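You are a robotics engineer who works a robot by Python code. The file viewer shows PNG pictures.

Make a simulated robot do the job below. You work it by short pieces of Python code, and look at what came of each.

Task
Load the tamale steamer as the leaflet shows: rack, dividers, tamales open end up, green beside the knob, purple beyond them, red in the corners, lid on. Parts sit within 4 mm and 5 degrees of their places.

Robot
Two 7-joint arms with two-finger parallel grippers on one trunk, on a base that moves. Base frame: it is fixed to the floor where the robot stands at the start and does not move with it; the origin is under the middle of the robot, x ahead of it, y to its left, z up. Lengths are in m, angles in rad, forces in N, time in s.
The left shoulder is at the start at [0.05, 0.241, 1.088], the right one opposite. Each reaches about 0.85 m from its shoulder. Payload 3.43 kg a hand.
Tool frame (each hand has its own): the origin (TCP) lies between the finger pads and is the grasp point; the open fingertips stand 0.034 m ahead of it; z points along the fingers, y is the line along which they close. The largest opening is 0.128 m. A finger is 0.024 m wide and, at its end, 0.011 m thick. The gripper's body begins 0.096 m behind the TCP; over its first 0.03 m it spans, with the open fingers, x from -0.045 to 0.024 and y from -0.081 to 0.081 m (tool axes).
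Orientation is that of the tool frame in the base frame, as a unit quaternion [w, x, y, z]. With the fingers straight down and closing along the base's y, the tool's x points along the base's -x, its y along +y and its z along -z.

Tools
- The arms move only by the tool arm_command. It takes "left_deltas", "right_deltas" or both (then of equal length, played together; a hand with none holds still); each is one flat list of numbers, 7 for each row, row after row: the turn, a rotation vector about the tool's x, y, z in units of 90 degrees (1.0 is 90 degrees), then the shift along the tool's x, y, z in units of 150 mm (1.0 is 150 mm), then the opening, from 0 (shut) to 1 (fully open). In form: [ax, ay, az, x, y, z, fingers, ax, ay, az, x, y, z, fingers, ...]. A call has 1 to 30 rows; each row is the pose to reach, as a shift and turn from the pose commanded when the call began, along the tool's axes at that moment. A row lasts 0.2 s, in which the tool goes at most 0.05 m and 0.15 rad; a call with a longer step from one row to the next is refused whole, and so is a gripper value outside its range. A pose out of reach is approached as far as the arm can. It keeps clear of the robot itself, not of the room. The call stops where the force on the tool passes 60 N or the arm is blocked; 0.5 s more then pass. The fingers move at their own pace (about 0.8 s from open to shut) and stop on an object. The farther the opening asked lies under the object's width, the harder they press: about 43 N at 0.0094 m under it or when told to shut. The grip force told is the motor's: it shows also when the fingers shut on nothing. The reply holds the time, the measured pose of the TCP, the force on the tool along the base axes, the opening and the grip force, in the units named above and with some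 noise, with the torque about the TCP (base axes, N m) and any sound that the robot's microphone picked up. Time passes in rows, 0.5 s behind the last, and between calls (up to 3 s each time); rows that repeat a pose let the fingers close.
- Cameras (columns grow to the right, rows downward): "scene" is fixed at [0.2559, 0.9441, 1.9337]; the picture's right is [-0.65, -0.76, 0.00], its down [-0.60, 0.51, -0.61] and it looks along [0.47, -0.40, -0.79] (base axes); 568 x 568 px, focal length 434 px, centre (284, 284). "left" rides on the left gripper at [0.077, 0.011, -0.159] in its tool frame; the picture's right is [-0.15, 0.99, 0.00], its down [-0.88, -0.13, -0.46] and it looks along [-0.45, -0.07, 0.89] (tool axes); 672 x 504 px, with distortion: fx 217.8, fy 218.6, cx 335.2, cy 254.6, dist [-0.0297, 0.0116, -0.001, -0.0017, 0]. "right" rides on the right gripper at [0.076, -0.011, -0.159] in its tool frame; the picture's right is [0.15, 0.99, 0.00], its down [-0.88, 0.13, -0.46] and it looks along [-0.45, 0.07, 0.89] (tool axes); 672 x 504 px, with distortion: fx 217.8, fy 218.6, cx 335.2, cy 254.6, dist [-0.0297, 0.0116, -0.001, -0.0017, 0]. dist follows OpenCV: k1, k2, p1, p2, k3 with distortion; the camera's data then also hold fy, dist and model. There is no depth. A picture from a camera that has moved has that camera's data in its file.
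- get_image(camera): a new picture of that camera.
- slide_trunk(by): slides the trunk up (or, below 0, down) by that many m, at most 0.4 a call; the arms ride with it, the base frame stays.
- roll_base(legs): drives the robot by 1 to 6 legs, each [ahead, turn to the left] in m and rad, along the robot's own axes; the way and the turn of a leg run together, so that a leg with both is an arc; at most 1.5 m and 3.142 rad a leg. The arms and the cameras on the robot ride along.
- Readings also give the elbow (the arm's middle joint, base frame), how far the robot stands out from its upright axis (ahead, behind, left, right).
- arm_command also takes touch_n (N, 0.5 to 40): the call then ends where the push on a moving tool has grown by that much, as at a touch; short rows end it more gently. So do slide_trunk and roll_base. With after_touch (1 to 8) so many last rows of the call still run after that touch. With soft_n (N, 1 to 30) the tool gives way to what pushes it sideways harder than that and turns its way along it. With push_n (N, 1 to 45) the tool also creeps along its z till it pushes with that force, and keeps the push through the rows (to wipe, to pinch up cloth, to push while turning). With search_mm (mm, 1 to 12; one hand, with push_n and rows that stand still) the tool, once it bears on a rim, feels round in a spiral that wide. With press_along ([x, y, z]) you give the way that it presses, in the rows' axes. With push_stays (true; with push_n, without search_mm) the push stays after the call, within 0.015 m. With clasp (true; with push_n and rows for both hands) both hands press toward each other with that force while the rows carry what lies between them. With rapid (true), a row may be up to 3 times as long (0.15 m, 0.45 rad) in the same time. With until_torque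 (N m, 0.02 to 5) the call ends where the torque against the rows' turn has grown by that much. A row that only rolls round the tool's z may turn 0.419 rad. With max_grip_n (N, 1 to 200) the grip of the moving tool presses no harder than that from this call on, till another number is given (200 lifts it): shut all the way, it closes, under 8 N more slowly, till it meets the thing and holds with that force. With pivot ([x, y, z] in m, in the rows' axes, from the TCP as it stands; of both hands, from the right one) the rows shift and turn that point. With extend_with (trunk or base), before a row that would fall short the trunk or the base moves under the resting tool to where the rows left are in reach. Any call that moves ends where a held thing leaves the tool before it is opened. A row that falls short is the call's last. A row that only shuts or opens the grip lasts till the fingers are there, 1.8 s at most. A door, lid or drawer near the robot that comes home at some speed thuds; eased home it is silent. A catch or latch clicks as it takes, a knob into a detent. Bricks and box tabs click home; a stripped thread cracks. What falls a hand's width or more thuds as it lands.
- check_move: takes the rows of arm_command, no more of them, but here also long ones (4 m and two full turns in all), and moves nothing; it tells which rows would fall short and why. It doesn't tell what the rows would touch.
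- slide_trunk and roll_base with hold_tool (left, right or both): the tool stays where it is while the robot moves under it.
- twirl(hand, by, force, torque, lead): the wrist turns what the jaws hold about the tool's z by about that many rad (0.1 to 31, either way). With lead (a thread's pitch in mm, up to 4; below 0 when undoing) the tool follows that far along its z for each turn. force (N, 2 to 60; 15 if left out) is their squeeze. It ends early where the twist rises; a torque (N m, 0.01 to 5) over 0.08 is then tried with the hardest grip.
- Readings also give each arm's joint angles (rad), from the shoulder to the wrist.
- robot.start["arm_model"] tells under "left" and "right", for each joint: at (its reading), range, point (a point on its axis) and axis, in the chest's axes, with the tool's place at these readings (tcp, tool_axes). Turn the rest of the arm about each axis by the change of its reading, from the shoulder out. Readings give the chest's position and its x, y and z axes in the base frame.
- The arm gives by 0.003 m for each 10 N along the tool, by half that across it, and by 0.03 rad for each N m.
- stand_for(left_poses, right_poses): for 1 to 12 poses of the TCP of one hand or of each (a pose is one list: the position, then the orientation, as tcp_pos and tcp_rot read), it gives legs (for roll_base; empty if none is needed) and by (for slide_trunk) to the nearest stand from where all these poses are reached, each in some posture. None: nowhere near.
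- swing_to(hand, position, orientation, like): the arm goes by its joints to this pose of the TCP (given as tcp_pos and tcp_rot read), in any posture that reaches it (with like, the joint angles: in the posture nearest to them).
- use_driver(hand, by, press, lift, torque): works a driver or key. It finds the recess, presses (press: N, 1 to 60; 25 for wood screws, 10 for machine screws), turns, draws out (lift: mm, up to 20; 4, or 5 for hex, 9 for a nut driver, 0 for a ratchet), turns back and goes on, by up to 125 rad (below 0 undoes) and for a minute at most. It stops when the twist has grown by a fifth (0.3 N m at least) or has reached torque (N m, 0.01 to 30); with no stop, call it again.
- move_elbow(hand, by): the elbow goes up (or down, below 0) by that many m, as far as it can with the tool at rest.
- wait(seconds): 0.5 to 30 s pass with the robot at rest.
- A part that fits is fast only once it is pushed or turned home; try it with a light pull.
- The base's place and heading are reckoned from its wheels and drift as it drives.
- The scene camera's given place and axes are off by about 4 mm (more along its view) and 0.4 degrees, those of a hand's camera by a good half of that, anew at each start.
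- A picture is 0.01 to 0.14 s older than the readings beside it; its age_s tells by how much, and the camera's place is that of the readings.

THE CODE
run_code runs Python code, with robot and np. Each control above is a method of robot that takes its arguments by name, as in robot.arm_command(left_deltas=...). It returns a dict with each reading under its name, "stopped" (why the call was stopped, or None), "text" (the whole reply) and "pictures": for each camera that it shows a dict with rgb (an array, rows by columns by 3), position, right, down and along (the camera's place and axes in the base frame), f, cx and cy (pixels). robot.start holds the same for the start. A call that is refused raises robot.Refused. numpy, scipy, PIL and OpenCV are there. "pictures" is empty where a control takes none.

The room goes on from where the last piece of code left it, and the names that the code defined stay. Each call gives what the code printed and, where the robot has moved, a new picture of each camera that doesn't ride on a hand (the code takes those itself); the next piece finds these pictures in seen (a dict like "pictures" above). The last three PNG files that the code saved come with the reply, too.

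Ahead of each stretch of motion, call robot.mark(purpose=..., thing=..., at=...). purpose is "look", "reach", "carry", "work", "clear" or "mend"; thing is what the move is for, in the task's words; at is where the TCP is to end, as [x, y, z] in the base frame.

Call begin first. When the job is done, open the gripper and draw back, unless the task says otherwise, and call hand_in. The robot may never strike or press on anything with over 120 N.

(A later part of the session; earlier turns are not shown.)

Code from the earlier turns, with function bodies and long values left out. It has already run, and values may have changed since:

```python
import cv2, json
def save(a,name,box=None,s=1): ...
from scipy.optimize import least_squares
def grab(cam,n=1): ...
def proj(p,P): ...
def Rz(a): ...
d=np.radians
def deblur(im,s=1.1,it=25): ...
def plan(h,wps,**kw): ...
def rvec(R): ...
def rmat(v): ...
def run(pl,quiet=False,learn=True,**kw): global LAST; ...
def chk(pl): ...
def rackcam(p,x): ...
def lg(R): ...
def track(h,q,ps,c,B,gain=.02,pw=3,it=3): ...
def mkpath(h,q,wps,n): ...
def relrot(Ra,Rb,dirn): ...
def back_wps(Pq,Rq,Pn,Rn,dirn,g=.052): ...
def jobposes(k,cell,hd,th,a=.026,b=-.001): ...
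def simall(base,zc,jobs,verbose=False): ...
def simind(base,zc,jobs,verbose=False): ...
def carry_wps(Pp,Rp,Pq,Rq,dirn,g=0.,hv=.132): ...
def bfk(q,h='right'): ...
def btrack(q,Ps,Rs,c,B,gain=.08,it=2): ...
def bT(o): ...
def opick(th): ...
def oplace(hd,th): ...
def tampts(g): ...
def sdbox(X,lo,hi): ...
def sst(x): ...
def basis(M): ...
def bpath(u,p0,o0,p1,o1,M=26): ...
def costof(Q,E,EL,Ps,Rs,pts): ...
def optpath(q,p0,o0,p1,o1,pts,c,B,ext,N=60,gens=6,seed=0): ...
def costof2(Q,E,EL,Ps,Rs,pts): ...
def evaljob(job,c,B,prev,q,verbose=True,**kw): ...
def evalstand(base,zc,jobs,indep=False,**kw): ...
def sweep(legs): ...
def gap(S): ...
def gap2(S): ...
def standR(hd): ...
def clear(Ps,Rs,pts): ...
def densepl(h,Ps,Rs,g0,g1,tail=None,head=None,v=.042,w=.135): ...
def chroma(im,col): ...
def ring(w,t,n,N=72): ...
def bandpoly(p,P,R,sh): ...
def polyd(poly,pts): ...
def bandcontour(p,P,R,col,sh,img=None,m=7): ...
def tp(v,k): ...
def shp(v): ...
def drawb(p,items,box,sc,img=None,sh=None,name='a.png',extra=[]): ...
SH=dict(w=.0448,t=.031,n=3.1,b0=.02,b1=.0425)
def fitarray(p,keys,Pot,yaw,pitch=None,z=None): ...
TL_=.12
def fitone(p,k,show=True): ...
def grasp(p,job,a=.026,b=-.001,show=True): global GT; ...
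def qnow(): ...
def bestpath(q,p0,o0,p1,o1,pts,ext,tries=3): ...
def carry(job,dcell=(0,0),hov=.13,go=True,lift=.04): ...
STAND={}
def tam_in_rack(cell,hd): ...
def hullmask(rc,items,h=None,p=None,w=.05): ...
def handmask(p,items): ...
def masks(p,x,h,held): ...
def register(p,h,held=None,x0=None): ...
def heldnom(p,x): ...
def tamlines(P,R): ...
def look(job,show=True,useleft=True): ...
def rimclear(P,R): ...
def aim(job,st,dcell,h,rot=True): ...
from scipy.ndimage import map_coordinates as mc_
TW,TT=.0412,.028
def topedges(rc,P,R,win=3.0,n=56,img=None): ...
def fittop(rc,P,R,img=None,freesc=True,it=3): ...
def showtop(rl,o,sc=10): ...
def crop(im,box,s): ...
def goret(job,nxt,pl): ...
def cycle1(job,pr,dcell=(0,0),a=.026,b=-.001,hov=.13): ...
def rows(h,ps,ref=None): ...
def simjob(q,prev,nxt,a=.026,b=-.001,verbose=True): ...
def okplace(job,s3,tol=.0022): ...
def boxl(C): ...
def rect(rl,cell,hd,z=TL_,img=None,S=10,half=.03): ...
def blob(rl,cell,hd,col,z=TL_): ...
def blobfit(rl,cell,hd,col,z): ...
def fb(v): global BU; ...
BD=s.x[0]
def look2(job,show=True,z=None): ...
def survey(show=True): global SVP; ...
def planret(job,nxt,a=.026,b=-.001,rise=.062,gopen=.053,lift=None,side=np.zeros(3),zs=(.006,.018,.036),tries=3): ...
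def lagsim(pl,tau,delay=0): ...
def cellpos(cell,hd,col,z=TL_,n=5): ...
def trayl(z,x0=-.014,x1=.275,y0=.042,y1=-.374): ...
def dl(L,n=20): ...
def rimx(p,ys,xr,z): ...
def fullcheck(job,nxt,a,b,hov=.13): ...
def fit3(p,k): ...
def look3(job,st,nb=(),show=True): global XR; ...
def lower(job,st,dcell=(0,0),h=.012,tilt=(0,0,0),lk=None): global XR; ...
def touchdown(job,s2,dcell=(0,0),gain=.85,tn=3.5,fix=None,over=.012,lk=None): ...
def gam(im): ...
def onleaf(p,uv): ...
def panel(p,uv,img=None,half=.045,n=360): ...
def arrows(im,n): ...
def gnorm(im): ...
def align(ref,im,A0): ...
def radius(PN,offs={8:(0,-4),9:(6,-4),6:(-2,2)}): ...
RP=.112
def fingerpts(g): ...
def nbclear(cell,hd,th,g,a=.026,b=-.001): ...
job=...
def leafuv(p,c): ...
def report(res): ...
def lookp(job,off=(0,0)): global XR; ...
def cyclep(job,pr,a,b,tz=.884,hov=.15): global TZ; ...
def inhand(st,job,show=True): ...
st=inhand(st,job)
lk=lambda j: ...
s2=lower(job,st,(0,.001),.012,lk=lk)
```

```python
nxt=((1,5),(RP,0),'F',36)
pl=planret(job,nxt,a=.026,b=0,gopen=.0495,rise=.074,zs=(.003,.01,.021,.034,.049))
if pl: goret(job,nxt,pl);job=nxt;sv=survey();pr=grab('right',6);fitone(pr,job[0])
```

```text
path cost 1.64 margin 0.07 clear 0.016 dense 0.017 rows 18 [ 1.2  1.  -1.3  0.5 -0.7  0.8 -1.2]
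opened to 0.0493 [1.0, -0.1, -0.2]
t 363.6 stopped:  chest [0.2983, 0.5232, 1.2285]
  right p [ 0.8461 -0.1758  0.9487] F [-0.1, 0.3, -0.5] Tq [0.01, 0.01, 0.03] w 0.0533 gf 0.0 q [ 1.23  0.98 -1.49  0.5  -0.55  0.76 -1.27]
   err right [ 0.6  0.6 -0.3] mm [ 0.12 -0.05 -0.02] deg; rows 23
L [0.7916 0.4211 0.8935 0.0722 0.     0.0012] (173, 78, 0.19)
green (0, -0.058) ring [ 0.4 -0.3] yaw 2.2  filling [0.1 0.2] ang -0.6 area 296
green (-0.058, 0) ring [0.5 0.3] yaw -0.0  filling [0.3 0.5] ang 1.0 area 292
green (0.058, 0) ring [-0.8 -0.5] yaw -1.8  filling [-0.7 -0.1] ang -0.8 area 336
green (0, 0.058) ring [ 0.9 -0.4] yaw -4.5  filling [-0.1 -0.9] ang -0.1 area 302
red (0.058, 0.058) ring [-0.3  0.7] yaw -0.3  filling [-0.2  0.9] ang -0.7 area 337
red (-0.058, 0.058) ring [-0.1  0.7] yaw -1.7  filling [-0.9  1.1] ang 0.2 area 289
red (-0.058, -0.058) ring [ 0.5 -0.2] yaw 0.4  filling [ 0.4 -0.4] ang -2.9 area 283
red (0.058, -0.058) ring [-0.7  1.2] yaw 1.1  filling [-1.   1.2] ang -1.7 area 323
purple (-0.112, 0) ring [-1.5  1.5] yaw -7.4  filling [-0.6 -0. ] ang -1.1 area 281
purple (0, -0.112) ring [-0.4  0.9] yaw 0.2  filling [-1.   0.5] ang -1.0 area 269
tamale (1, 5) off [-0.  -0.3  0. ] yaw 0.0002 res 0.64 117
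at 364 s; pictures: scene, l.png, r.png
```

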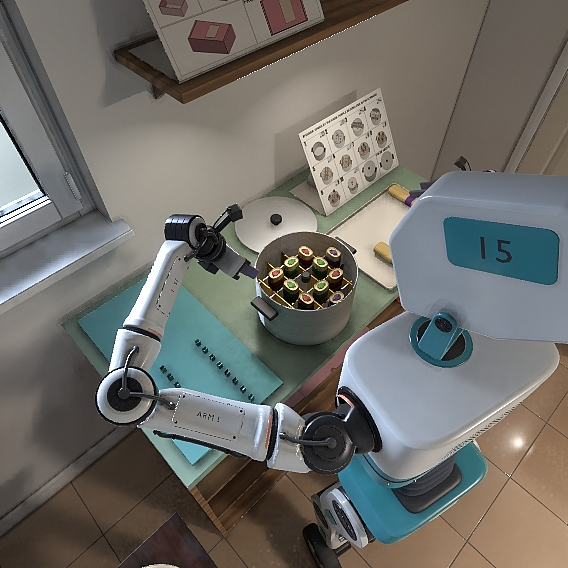

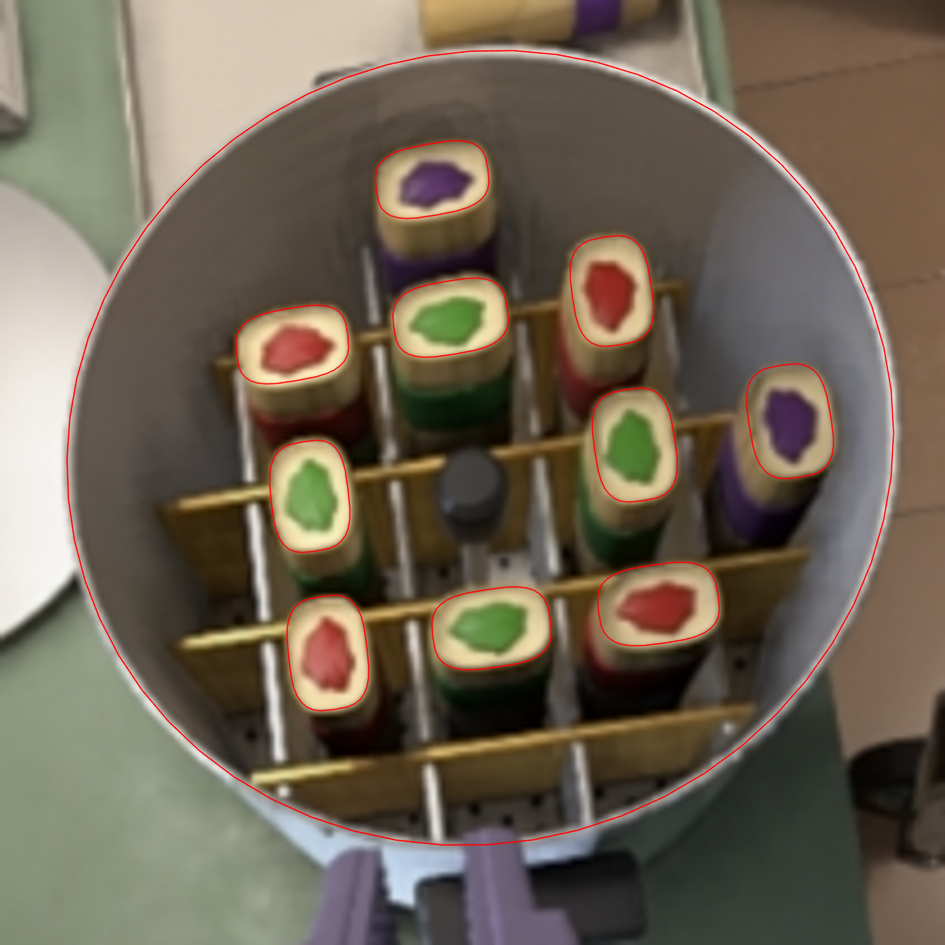

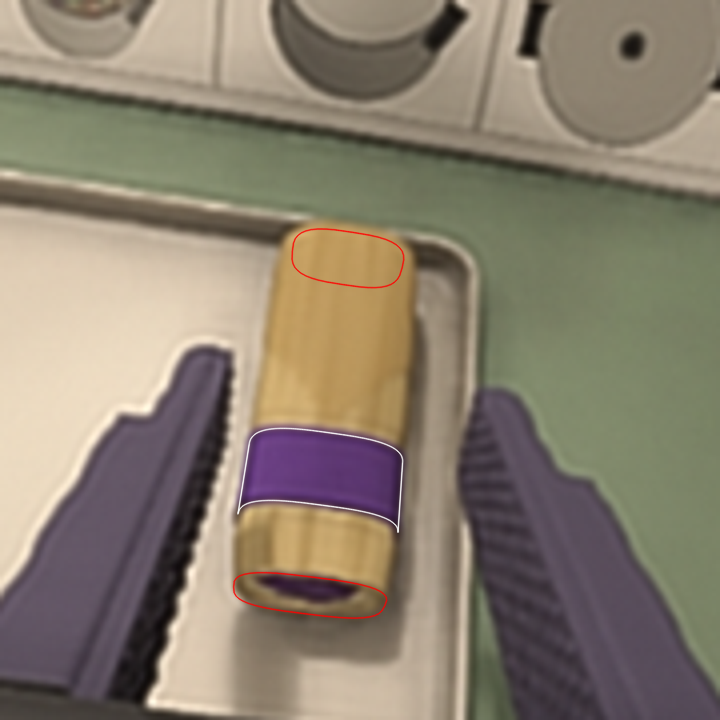

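```python
st=cyclep(job,pr,.026,0,.884);st=inhand(st,job)
```

```text
tamale (1, 5) off [-0.  -0.3  0. ] yaw 0.0002 res 0.64 117
t 365.9 stopped:  chest [0.2984, 0.5232, 1.2285]
  right p [ 0.8459 -0.1737  0.9022] F [-0.6, -0.5, -0.1] Tq [0.04, -0.02, 0.02] w 0.0453 gf 25.1 q [ 1.13  0.83 -1.4   0.25 -0.48  0.82 -1.43]
   err right [0.8 0.1 2. ] mm [ 0.13  0.07 -0.04] deg; rows 6
path cost 1.35 margin 0.48 clear 0.015 [ 2.   0.3 -1.7  1.5 -1.7  1.3 -2.1]
t 371.5 stopped:  chest [0.2993, 0.5248, 1.2272]
  right p [0.882  0.4227 1.1675] F [0.0, 0.1, -1.5] Tq [0.0, 0.02, 0.0] w 0.0452 gf 25.0 q [ 2.08  0.26 -1.84  1.49 -1.6   1.13 -2.1 ]
   err right [ 1.7 -2.8  1.5] mm [ 0.07 -0.03  0.28] deg; rows 26
R [0.7881 0.4199 0.8955 0.0732 0.0003 0.    ] (67, 38, 0.12) nominal [  1.7  -0.8 150.5] in hand [  1.7  -0.8 150.5] turn [0.  0.  0.6] foot [ 1.7 -0.7]
  own top: ring [-1.2 -0.9] filling [ 0.6 -0.9] [ -1.7 307.4]
  neighbour (0.058, 0) [-1.2 -0.8] [ -0.8 317.5]
  neighbour (0.058, 0.058) [-0.6  0.5] [ -1.  312.4]
  neighbour (0.058, -0.058) [-1.5  0.2] [ -0.3 356.6]
in hand (along, across, up) mm [0.2 0.1 1.3] roll,pitch [-0.2  0.3] -> top [  0.4  -0.9 150.3] turn [ 0.1 -0.3  0.8]
at 372 s; pictures: scene, a.png
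```

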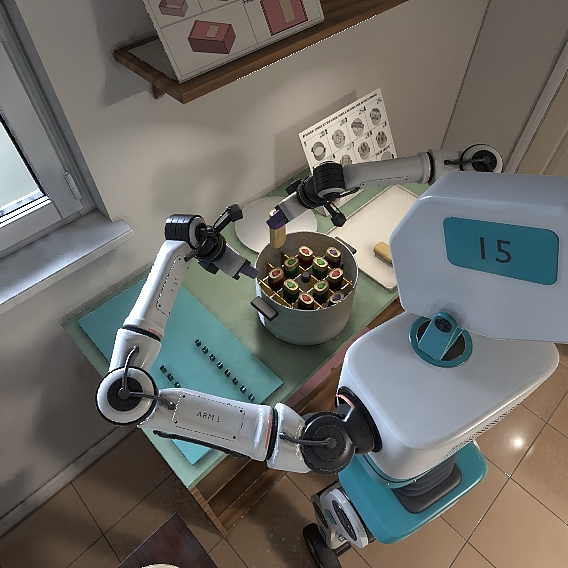

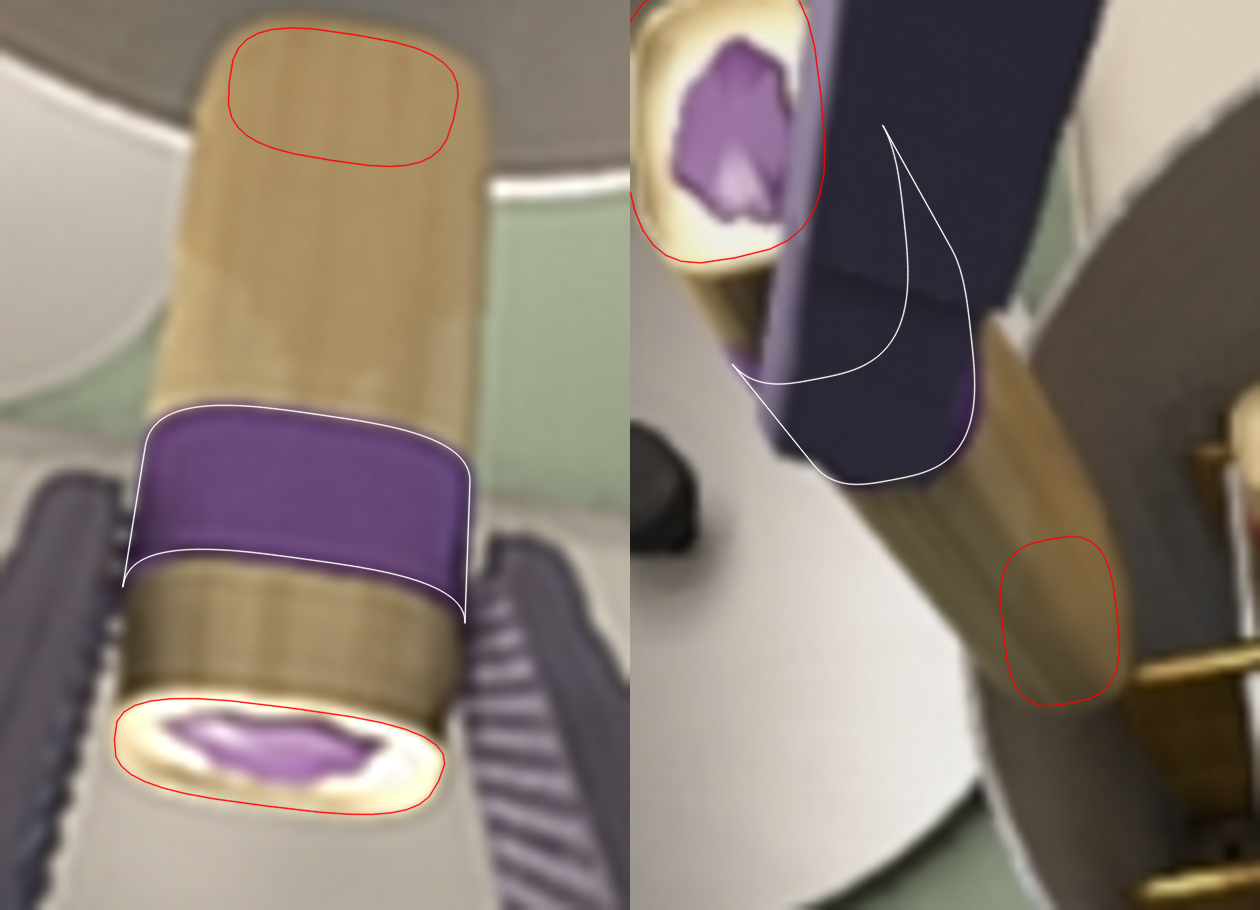

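```python
s2=lower(job,st,(0,0),.012,lk=lambda j:look3(j,st,nb=[(.058,0),(.058,.058),(.058,-.058)],show=False));s2b=look2(job)
```

```text
t 373.4 stopped:  chest [0.2979, 0.5238, 1.228]
  right p [0.8796 0.4259 1.0279] F [0.0, -0.3, -1.7] Tq [-0.01, 0.0, 0.03] w 0.0452 gf 25.5 q [ 1.89  0.22 -2.01  1.59 -1.89  0.95 -1.83]
   err right [-0.9  0.4 -0.5] mm [ 0.11 -0.15  0.26] deg; rows 7
R [0.7935 0.4189 0.8945 0.0755 0.     0.    ] (0, 0, nan) nominal [-6.9  1.4 12. ] in hand [-8.2  1.3 11.8] turn [ 0.2 -0.2 -0.2] foot [-7.9  1.7]
  own top: ring [-8.7  1.2] filling [-7.8  1. ] [  6.6 393.8]
  neighbour (0.058, 0) [-6.8 -0.6] [ -0.5 351. ]
  neighbour (0.058, 0.058) [-6.   1.3] [  2.4 331.6]
  neighbour (0.058, -0.058) [-7.1  0. ] [ -7.6 293. ]
L [ 0.7921  0.4215  0.8939  0.0747 -0.0012  0.0001] (47, 36, 0.21) nominal [-6.9  1.4 12. ] turn nom [ 0.2  0.1 -0.5]
  ring [-3.4  1.5] yaw -2.2 n 55 res 0.16  filling [-3.5  1.6] ang 1.0 area 311
at 373 s; pictures: scene, a.png
```

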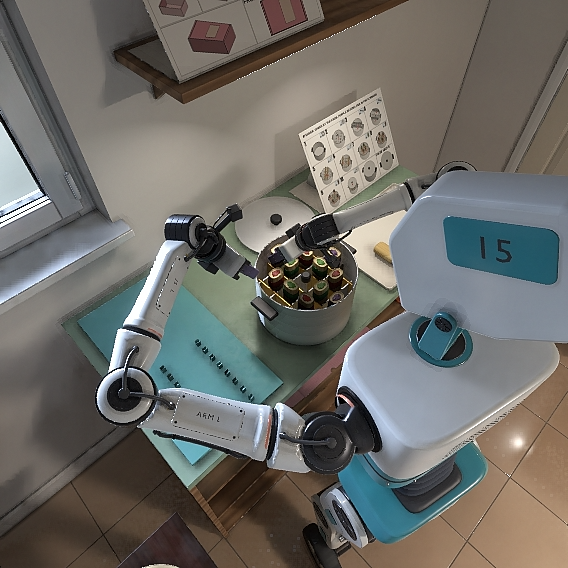

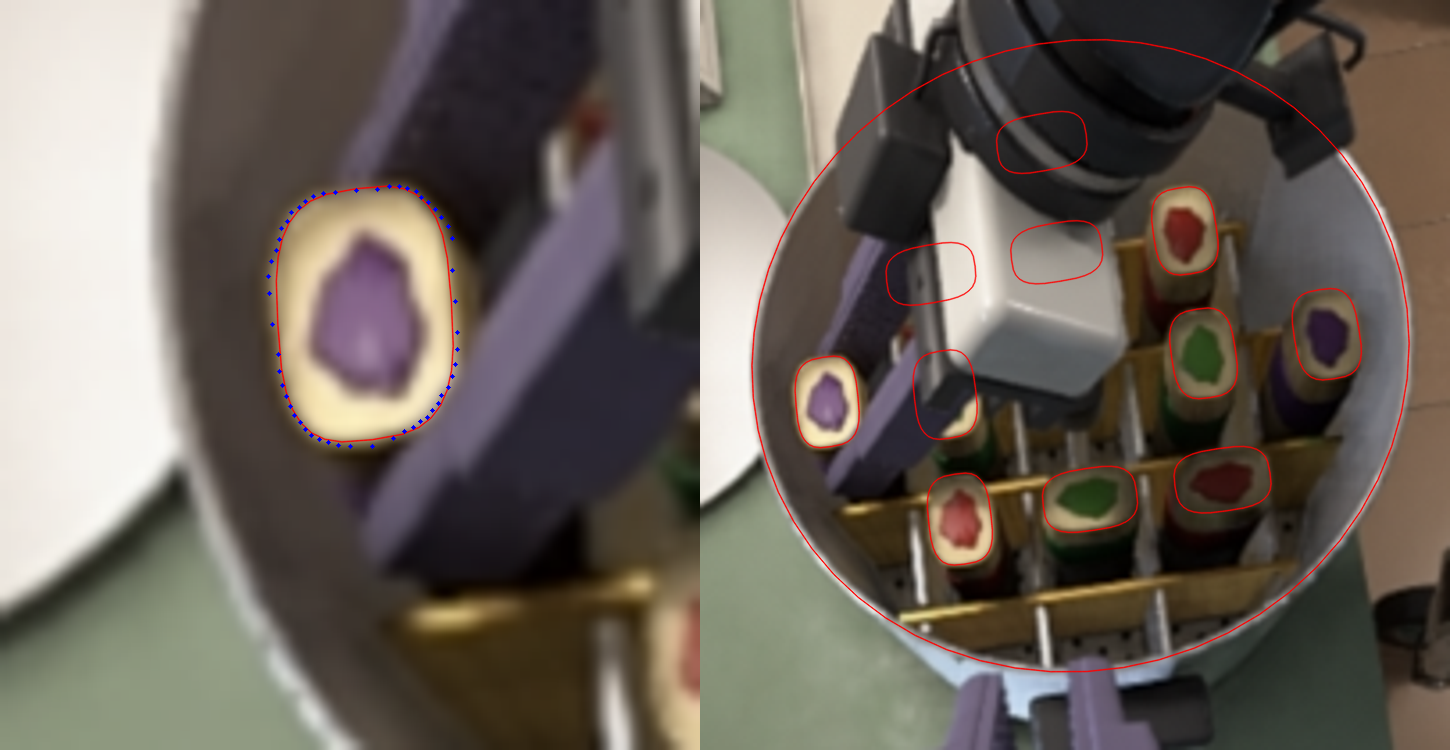

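```python
XR=st['xr'].copy()
s3=touchdown(job,s2b,(0,0),gain=.85,fix=(-.0027,.0015,0),lk=lambda j:look2(j,z=TL_))
```

```text
t 375.1 stopped: stopped in row 6 (right hand): the force on the tool changed by as much as was asked; the  chest [0.2978, 0.5238, 1.228]
  right p [0.8833 0.4262 1.0164] F [0.4, -0.5, -0.3] Tq [-0.01, -0.03, 0.01] w 0.0452 gf 24.8 q [ 1.87  0.22 -2.02  1.57 -1.92  0.94 -1.82]
   err right [0.4 1.8 0. ] mm [ 0.11 -0.15  0.26] deg; rows 9
L [ 0.7922  0.4215  0.8938  0.0745 -0.0013  0.0001] (50, 35, 0.3) nominal [ 0.3 -0.8 -2. ] turn nom [ 0.1  0.1 -0.5]
  ring [-0.7  0.5] yaw -3.2 n 56 res 0.14  filling [-0.7  0.5] ang 2.4 area 305
at 375 s; pictures: scene, a.png
```

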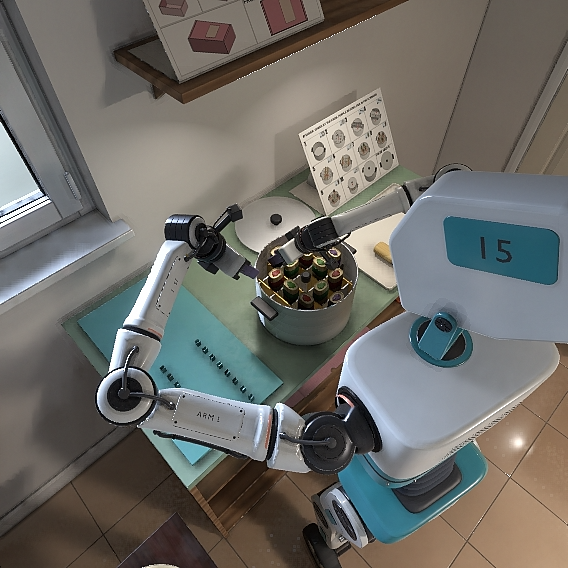

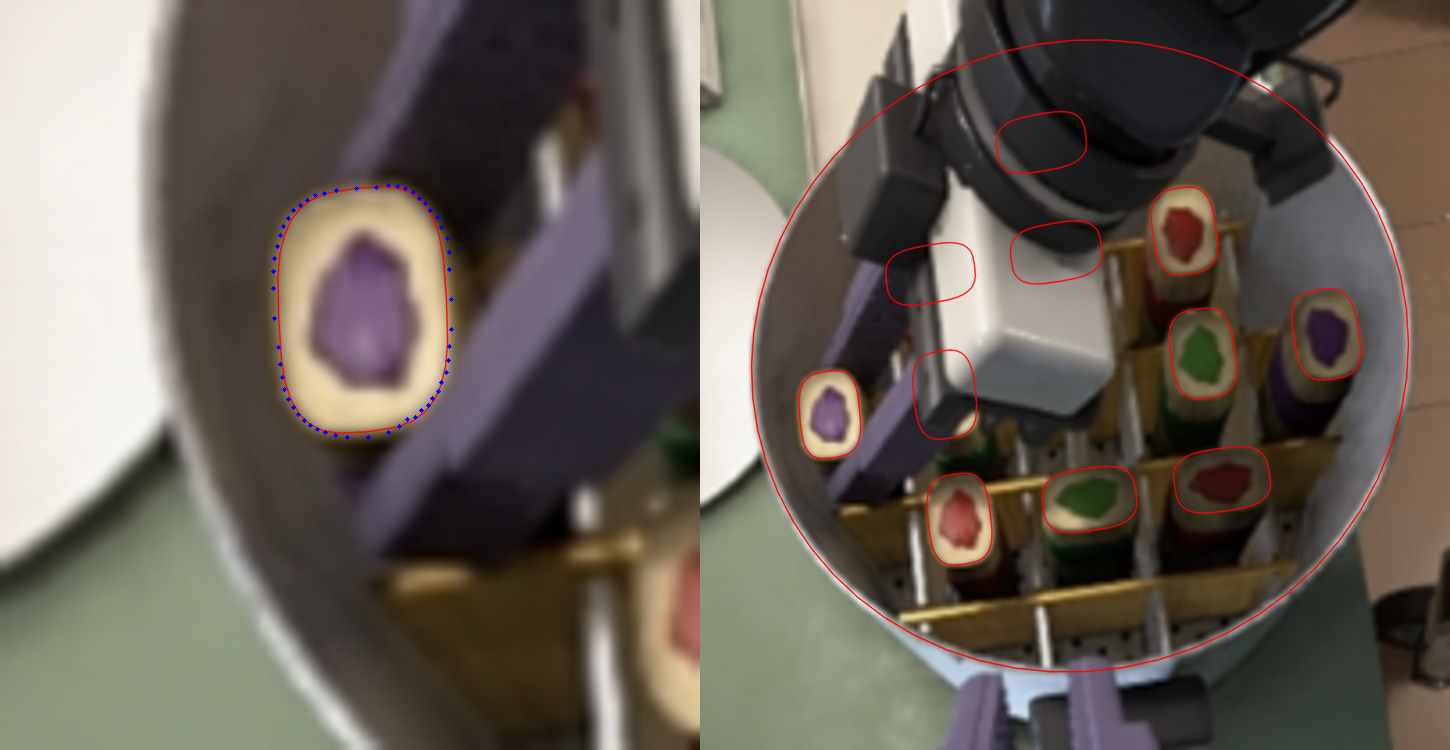

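```python
def tops(items,S=8):
    ims=[]
    for rc,c_,h_ in items:
        im=rect(rc,c_,h_,img=deblur(rc['rgb'],it=6),S=S);im=np.uint8(np.clip(im*230/np.percentile(im,97),0,255));n=im.shape[0]
        cv2.polylines(im,[np.int32((ring(TW+.001,TT+.001,3.1,64)*S*1000+n/2)*16)],True,(255,0,0),1,cv2.LINE_AA,4);cv2.line(im,(0,n//2),(n,n//2),(0,120,255),1);ims.append(im)
    return ims
p=grab('left',12);rl=rackcam(p,s3['xl']);pr_=grab('right',8);rr=rackcam(pr_,XR)
ims=tops([(rl,(RP,0),'F'),(rr,(RP,0),'F'),(SVP,(-RP,0),'B'),(SVP,(0,-RP),'R'),(SVP,(.058,0),'F'),(SVP,(.058,.058),'F')])
save(np.vstack([np.hstack(ims[:3]),np.hstack(ims[3:])]),'a.png')
s_=look3(job,st,show=False) if False else None
P0,R0=heldnom(pr_,XR);inhand(dict(rr=rr,P0=P0,R0=R0),job,show=False);print(blobfit(rr,(RP,0),'F','purple',TL_-BD))
```

```text
in hand (along, across, up) mm [0.5 0.1 0.4] roll,pitch [-0.2  0.5] -> top [-0.  -0.9 -2.4] turn [ 0.1 -0.4 -0.3]
(array([-0.00515, -0.00143]), np.float64(2.894194080065589), 286.12)
at 375 s; pictures: a.png
```

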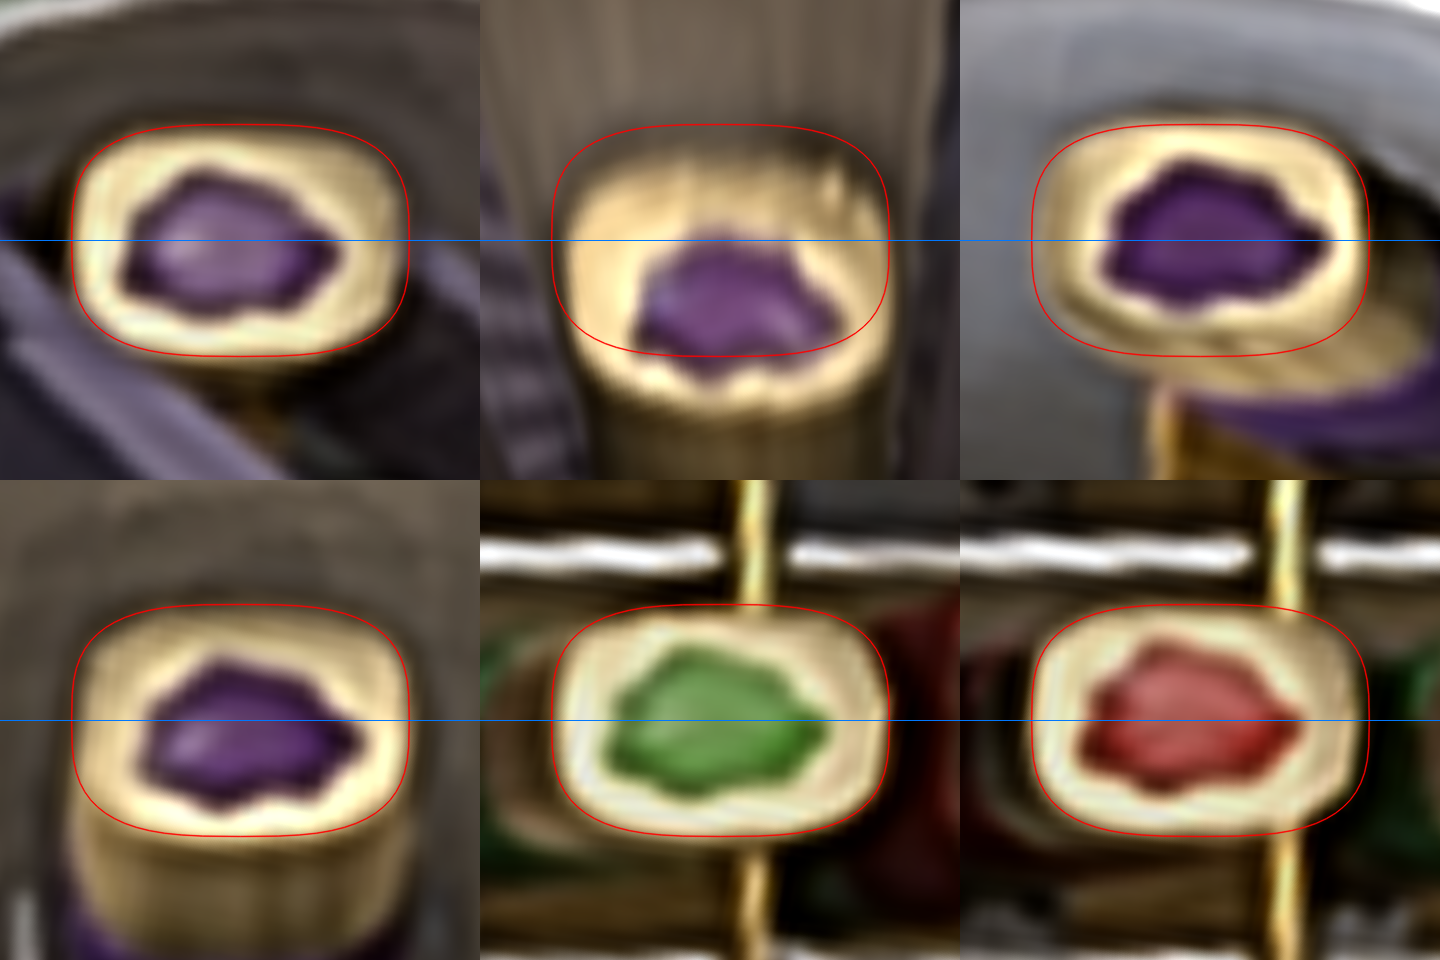

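```python
nxt=((0,1),(0,RP),'L',42)
print(nbclear((0,RP),'L',42,.0453,.023,-.001),nbclear((0,RP),'L',42,.0495,.023,-.001),nbclear((0,RP),'L',41,.0495,.023,-.001))
pl=planret(job,nxt,a=.023,b=-.001,gopen=.0495,rise=.074,zs=(.003,.01,.021,.034,.049))
if pl: goret(job,nxt,pl);job=nxt;sv=survey();pr=grab('right',6);fitone(pr,job[0])
```

```text
({(0, 0.058): 4.8, (0.058, 0.058): 4.6, (-0.058, 0.058): 3.0}, 'wall 9.7 low 10.0') ({(0, 0.058): 6.1, (0.058, 0.058): 2.8, (-0.058, 0.058): 2.2}, 'wall 9.2 low 10.0') ({(0, 0.058): 6.7, (0.058, 0.058): 3.1, (-0.058, 0.058): 2.9}, 'wall 9.0 low 10.1')
path cost 1.58 margin 0.10 clear 0.017 dense 0.016 rows 26 [ 1.4  1.7 -1.8  2.2 -2.4  0.4  0.8]
opened to 0.0518 [-0.6, 0.3, 0.4]
t 383.3 stopped:  chest [0.2978, 0.5238, 1.2277]
  right p [0.6801 0.0782 0.9508] F [-0.1, -0.7, -0.2] Tq [-0.02, 0.02, 0.0] w 0.053 gf 0.0 q [ 1.63  1.68 -2.07  2.2  -2.4   0.48  0.73]
   err right [-1.1  0.6  0. ] mm [-0.07 -0.06 -0.22] deg; rows 31
L [0.7917 0.4212 0.8935 0.0724 0.0001 0.0011] (163, 78, 0.21)
green (0, -0.058) ring [ 0.4 -0.2] yaw 2.7  filling [0.1 0.3] ang -0.6 area 296
green (-0.058, 0) ring [0.5 0.4] yaw -0.0  filling [0.4 0.6] ang 0.5 area 294
green (0.058, 0) ring [-0.8 -0.5] yaw -1.8  filling [-0.7 -0.1] ang -0.7 area 337
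green (0, 0.058) ring [ 0.9 -0.4] yaw -4.4  filling [-0.1 -0.9] ang 0.8 area 302
red (0.058, 0.058) ring [-0.3  0.8] yaw -0.3  filling [-0.1  0.9] ang 0.2 area 338
red (-0.058, 0.058) ring [0.  0.8] yaw -2.2  filling [-0.8  1.2] ang -0.4 area 287
red (-0.058, -0.058) ring [ 0.6 -0.2] yaw 0.6  filling [ 0.4 -0.3] ang -3.0 area 283
red (0.058, -0.058) ring [-0.8  1.2] yaw 1.1  filling [-0.9  1.3] ang -1.6 area 323
purple (-0.112, 0) ring [-1.5  1.6] yaw -6.4  filling [-0.5 -0. ] ang -1.3 area 281
purple (0, -0.112) ring [-0.4  1. ] yaw -0.6  filling [-1.   0.6] ang -1.0 area 268
purple (0.112, 0) ring [-1.1  1.8] yaw -0.2  filling [-1.1  1.7] ang 0.8 area 310
tamale (0, 1) off [-1.4 -1.2  0. ] yaw 0.0008 res 0.48 117
at 383 s; pictures: scene, l.png, r.png
```

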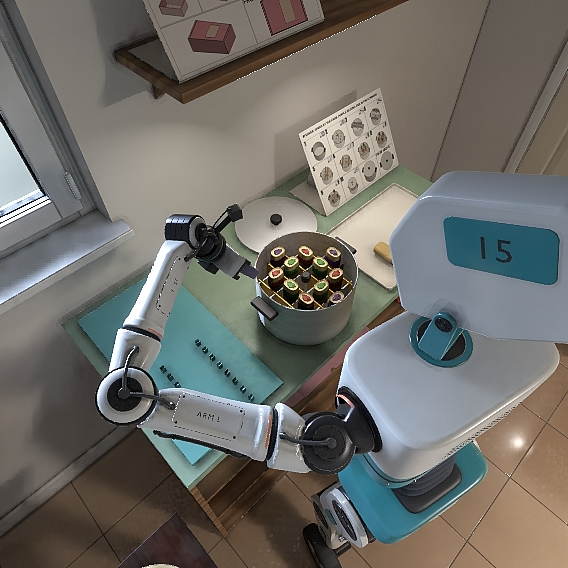

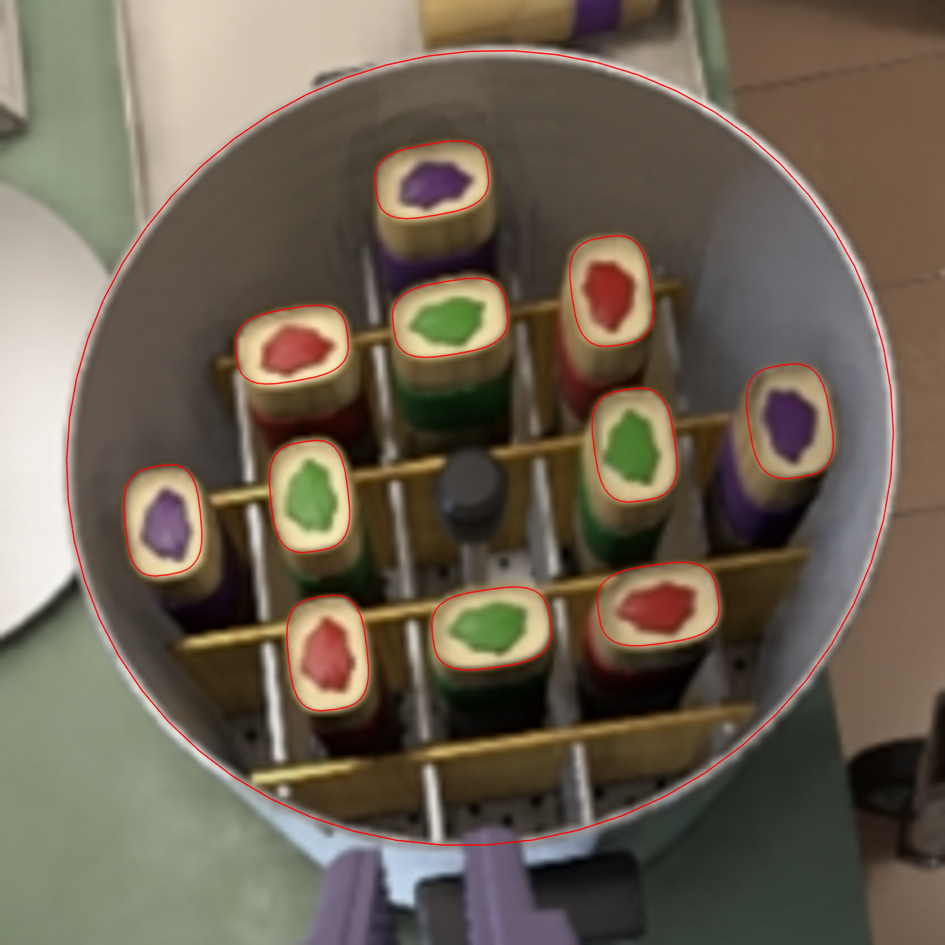

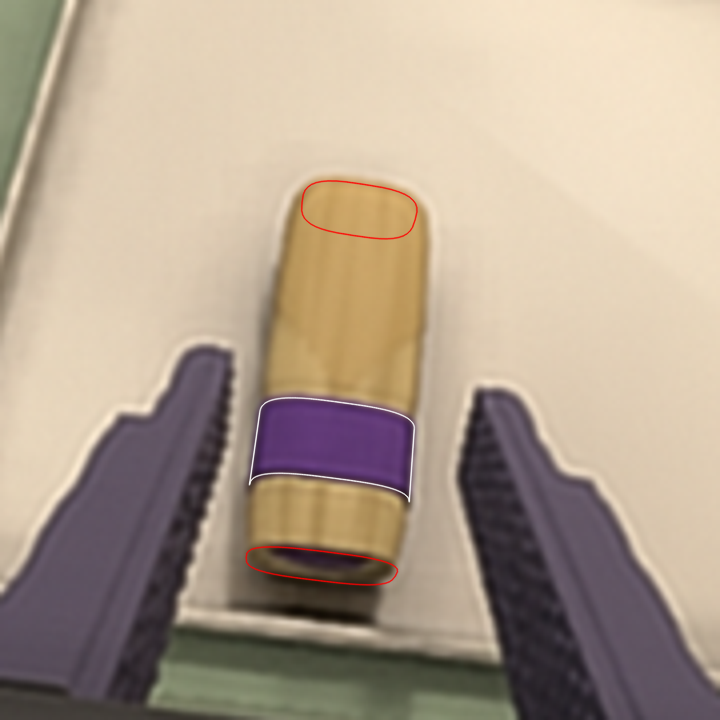

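```python
st=cyclep(job,pr,.023,-.001,.884);st=inhand(st,job)
```

```text
tamale (0, 1) off [-1.4 -1.2  0. ] yaw 0.0008 res 0.48 117
t 385.4 stopped:  chest [0.2978, 0.5238, 1.2277]
  right p [0.679  0.0769 0.9041] F [-0.1, 0.2, -0.2] Tq [-0.02, 0.0, 0.01] w 0.0451 gf 17.1 q [ 1.58  1.6  -2.19  2.11 -2.75  0.36  1.04]
   err right [-1.5 -0.7 -0.5] mm [-0.36  0.05  0.12] deg; rows 6
path cost 1.36 margin 0.30 clear 0.013 [ 1.7  0.3 -1.5  1.3 -0.9  1.3  2.3]
t 389.6 stopped:  chest [0.2992, 0.5237, 1.2293]
  right p [0.7858 0.506  1.1647] F [0.1, -1.6, -1.3] Tq [-0.03, -0.02, 0.01] w 0.0451 gf 25.0 q [ 1.82  0.34 -1.59  1.31 -0.8   1.2   2.24]
   err right [ 0.4  0.2 -2.1] mm [-0.13  0.04 -0.14] deg; rows 19
R [0.7907 0.4116 0.8947 0.0723 0.0002 0.0009] (54, 48, 0.2) nominal [  0.7   0.8 148.6] in hand [  0.7   0.8 148.6] turn [-0.1 -0.   0.2] foot [0.7 0.7]
  own top: ring [ 1.1 -3. ] filling [ 1.8 -7.8] [ 11.2 375.7]
  neighbour (0, 0.058) [ 0.1 -1.9] [ -1.5 319.3]
  neighbour (0.058, 0.058) [0.3 0.1] [ -0.  312.5]
  neighbour (-0.058, 0.058) [-0.8  0.2] [ -4.8 300.4]
in hand (along, across, up) mm [1.5 0.3 0.6] roll,pitch [-0.4  0.1] -> top [  0.9   0.2 147.1] turn [ 0.  -0.   0.6]
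at 390 s; pictures: scene, a.png
```

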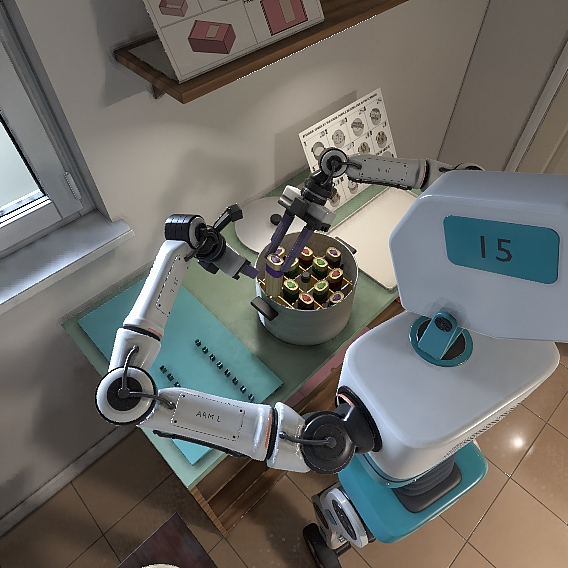

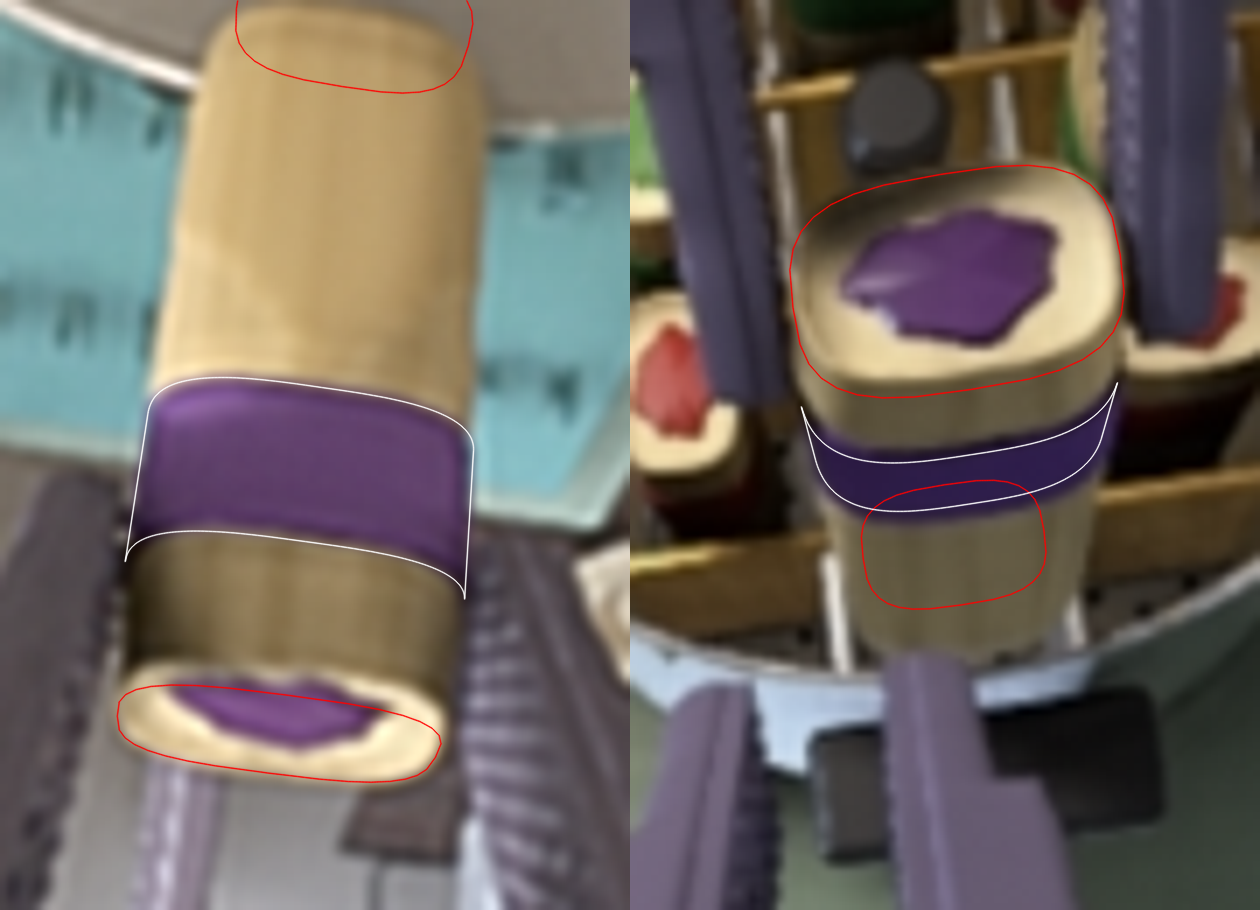

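```python
def inhand2(st,job,v0,useleft=True):
    k,cell,hd,th=job;P0,R0=st['P0'],st['R0'];views=[]
    for rc,side in ((st['rr'],1),(st['rl'],-1))[:2 if useleft else 1]:
        img=deblur(rc['rgb'],it=12 if side==1 else 5);views.append((rc,img,np.log(img[...,:2].mean(2).clip(3,255)+10),side))
    def arc(w,t,side,lim):
        r=ring(w,t,3.1,96);r=r[(r[:,1]*side>0)&(abs(r[:,0])<lim)];return r[np.argsort(r[:,0])]
    def pose_(v): return P0+R0@v[:3],R0@rmat(np.array([v[3],v[4],0]))
    def curve(rc,P,R,x,r):
        c=proj(rc,P+np.c_[np.full(len(r),x),r]@R.T);return c[np.argsort(c[:,0])]
    v=np.array(v0,float);rt=ring(TW+.0008,TT+.0008,3.1,64)
    for win in (4,3,2):
        P,R=pose_(v);items=[];tp_=[]
        for rc,img,lum,side in views:
            L_=[(SH['b0'],arc(SH['w'],SH['t'],side,.018),side),(SH['b1'],arc(SH['w'],SH['t'],side,.018),-side)]
            if side==1: L_.append((TL_,arc(.037,.028,1,.012),1))
            for x,r,sg in L_:
                pts=[]
                for u in curve(rc,P,R,x,r)[::2]:
                    t=np.arange(-win-.5,win+.51,.25);val=mc_(lum,[u[1]+t,np.full(len(t),u[0])],order=1);gr=sg*(val[4:]-val[:-4]);i=gr.argmax()
                    if 0<i<len(gr)-1 and gr[i]>.05:
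                        lo,hi=max(i-4,0),i+5;w_=np.maximum(gr[lo:hi]-.6*gr[i],0);pts.append([u[0],u[1]+t[2:-2][lo:hi]@w_/w_.sum()])
                items.append((rc,x,r,np.array(pts).reshape(-1,2)))
            tp_.append((rc,topedges(rc,P,R,win=win,img=img)[0]))
        def f(v):
            P,R=pose_(v);r_=[]
            for rc,x,r,e in items: c=curve(rc,P,R,x,r);r_+=list(e[:,1]-np.interp(e[:,0],c[:,0],c[:,1]))
            for rc,Et in tp_: r_+=list(polyd(proj(rc,P+np.c_[np.zeros(64),rt]@R.T),Et))
            r_=np.array(r_)/.4;return np.r_[np.sign(r_)*np.sqrt(2*np.log1p(r_*r_/2))*.4,v[0]/.003,v[1]/.0008,v[2]/.004,v[3]/.03,v[4]/.2]
        s=least_squares(f,v+1e-5,x_scale=[1e-3,1e-3,1e-3,.02,.01]);v=s.x
    P,R=pose_(v);Pw,Rw=tam_in_rack(cell,hd)
    print('in hand mm',np.round(v[:3]*1000,1),'roll,pitch',np.round(np.degrees(v[3:]),1),'-> top',np.round((P-Pw)*1000,1),'turn',np.round(np.degrees(rvec(R@Rw.T)),1),'foot',np.round((P+R[:,0]*TL_-Pw)[:2]*1000,1),[len(i[3]) for i in items],round(s.cost,1))
    a=drawb(st['rr'],[(P,R)],(295,140,385,280),6.5,np.clip((np.clip(views[0][1],0,255)/255.)**.7*255,0,255),name=None,extra=tamlines(P,R))
    rl=st['rl'];u=np.ravel(proj(rl,(P+R[:,0]*.05)[None]));bx=(int(u[0]-45),max(0,int(u[1]-70)));bx=bx+(bx[0]+90,bx[1]+140)
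    b=drawb(rl,[(P,R)],bx,6.5,name=None,extra=tamlines(P,R));save(np.hstack([a,b]),'a.png')
    o=dict(st);o['P']=P;o['R']=R;return o,v
for p0 in (4,7): st2,v=inhand2(st,job,[.001,0,.002,0,d(p0)])
```

```text
in hand mm [2.1 0.3 2.9] roll,pitch [-0.2  6.9] -> top [  1.   -2.1 146.5] turn [ 6.8 -0.   0.4] foot [ 1.  12.2] [10, 13, 9, 13, 13] 15.3
in hand mm [2.1 0.3 2.9] roll,pitch [-0.2  6.9] -> top [  1.   -2.1 146.5] turn [ 6.8 -0.   0.4] foot [ 1.  12.2] [10, 13, 9, 13, 13] 15.2
at 390 s; pictures: a.png
```

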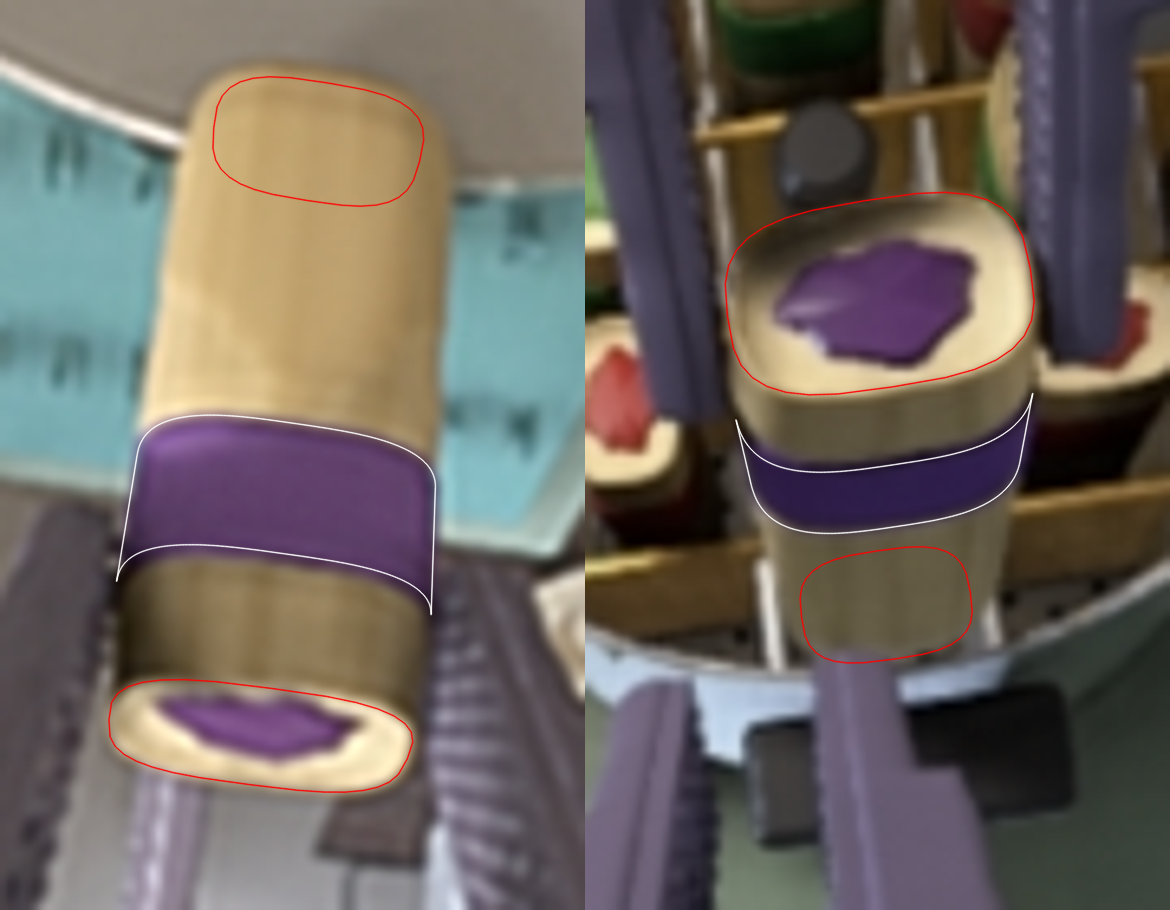

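```python
Pt,Rt=st['P0']+st['R0']@GT[0],st['R0']@GT[1]
GT=(st2['R'].T@(Pt-st2['P']),st2['R'].T@Rt);tip=GT[0]+GT[1][:,2]*.034;th_=np.degrees(np.arccos(GT[1][0,2]));print('tip in tamale',np.round(tip,4),'theta',th_)
st=dict(st2);st['P0']=st['P'];st['R0']=st['R'];job=(job[0],job[1],'L',float(th_));XR=st['xr'].copy()
print(nbclear((0,RP),'L',th_,.0495,tip[0],tip[2]))
Pa,Ra=aim(job,st,(0,-.001),.147);Pb,Rb=aim(job,st,(0,-.0005),.03)
pl=plan('right',[(Pa,Ra,0,.002)],w=.06)+plan('right',[(Pb,Rb,0)],v=.025,start=(Pa,Ra))
if chk({'right':pl}):
    run({'right':pl},learn=False);s2=look2(job)
```

```text
tip in tamale [ 0.0212 -0.0003 -0.0013] theta 35.09901377092308
({(0, 0.058): 11.6, (0.058, 0.058): 7.3, (-0.058, 0.058): 8.6}, 'wall 8.0 low 12.9')
t 392.0 stopped:  chest [0.2989, 0.5237, 1.2289]
  right p [0.7844 0.5076 1.0509] F [0.2, 0.7, -1.4] Tq [-0.03, 0.02, 0.03] w 0.0451 gf 25.3 q [ 1.73  0.3  -1.75  1.38 -0.93  1.05  2.24]
   err right [ 0.2 -0.4 -0.7] mm [-0.2  -0.08  0.02] deg; rows 11
L [ 0.792   0.4213  0.8944  0.0741 -0.0017  0.0004] (66, 41, 0.26) nominal [ 0.5  1.3 32.4] turn nom [-0.2 -0.1 -0.1]
  ring [0.3 0.3] yaw 0.6 n 54 res 0.19  filling [-0.4  0.1] ang 1.5 area 311
at 392 s; pictures: scene, a.png
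```

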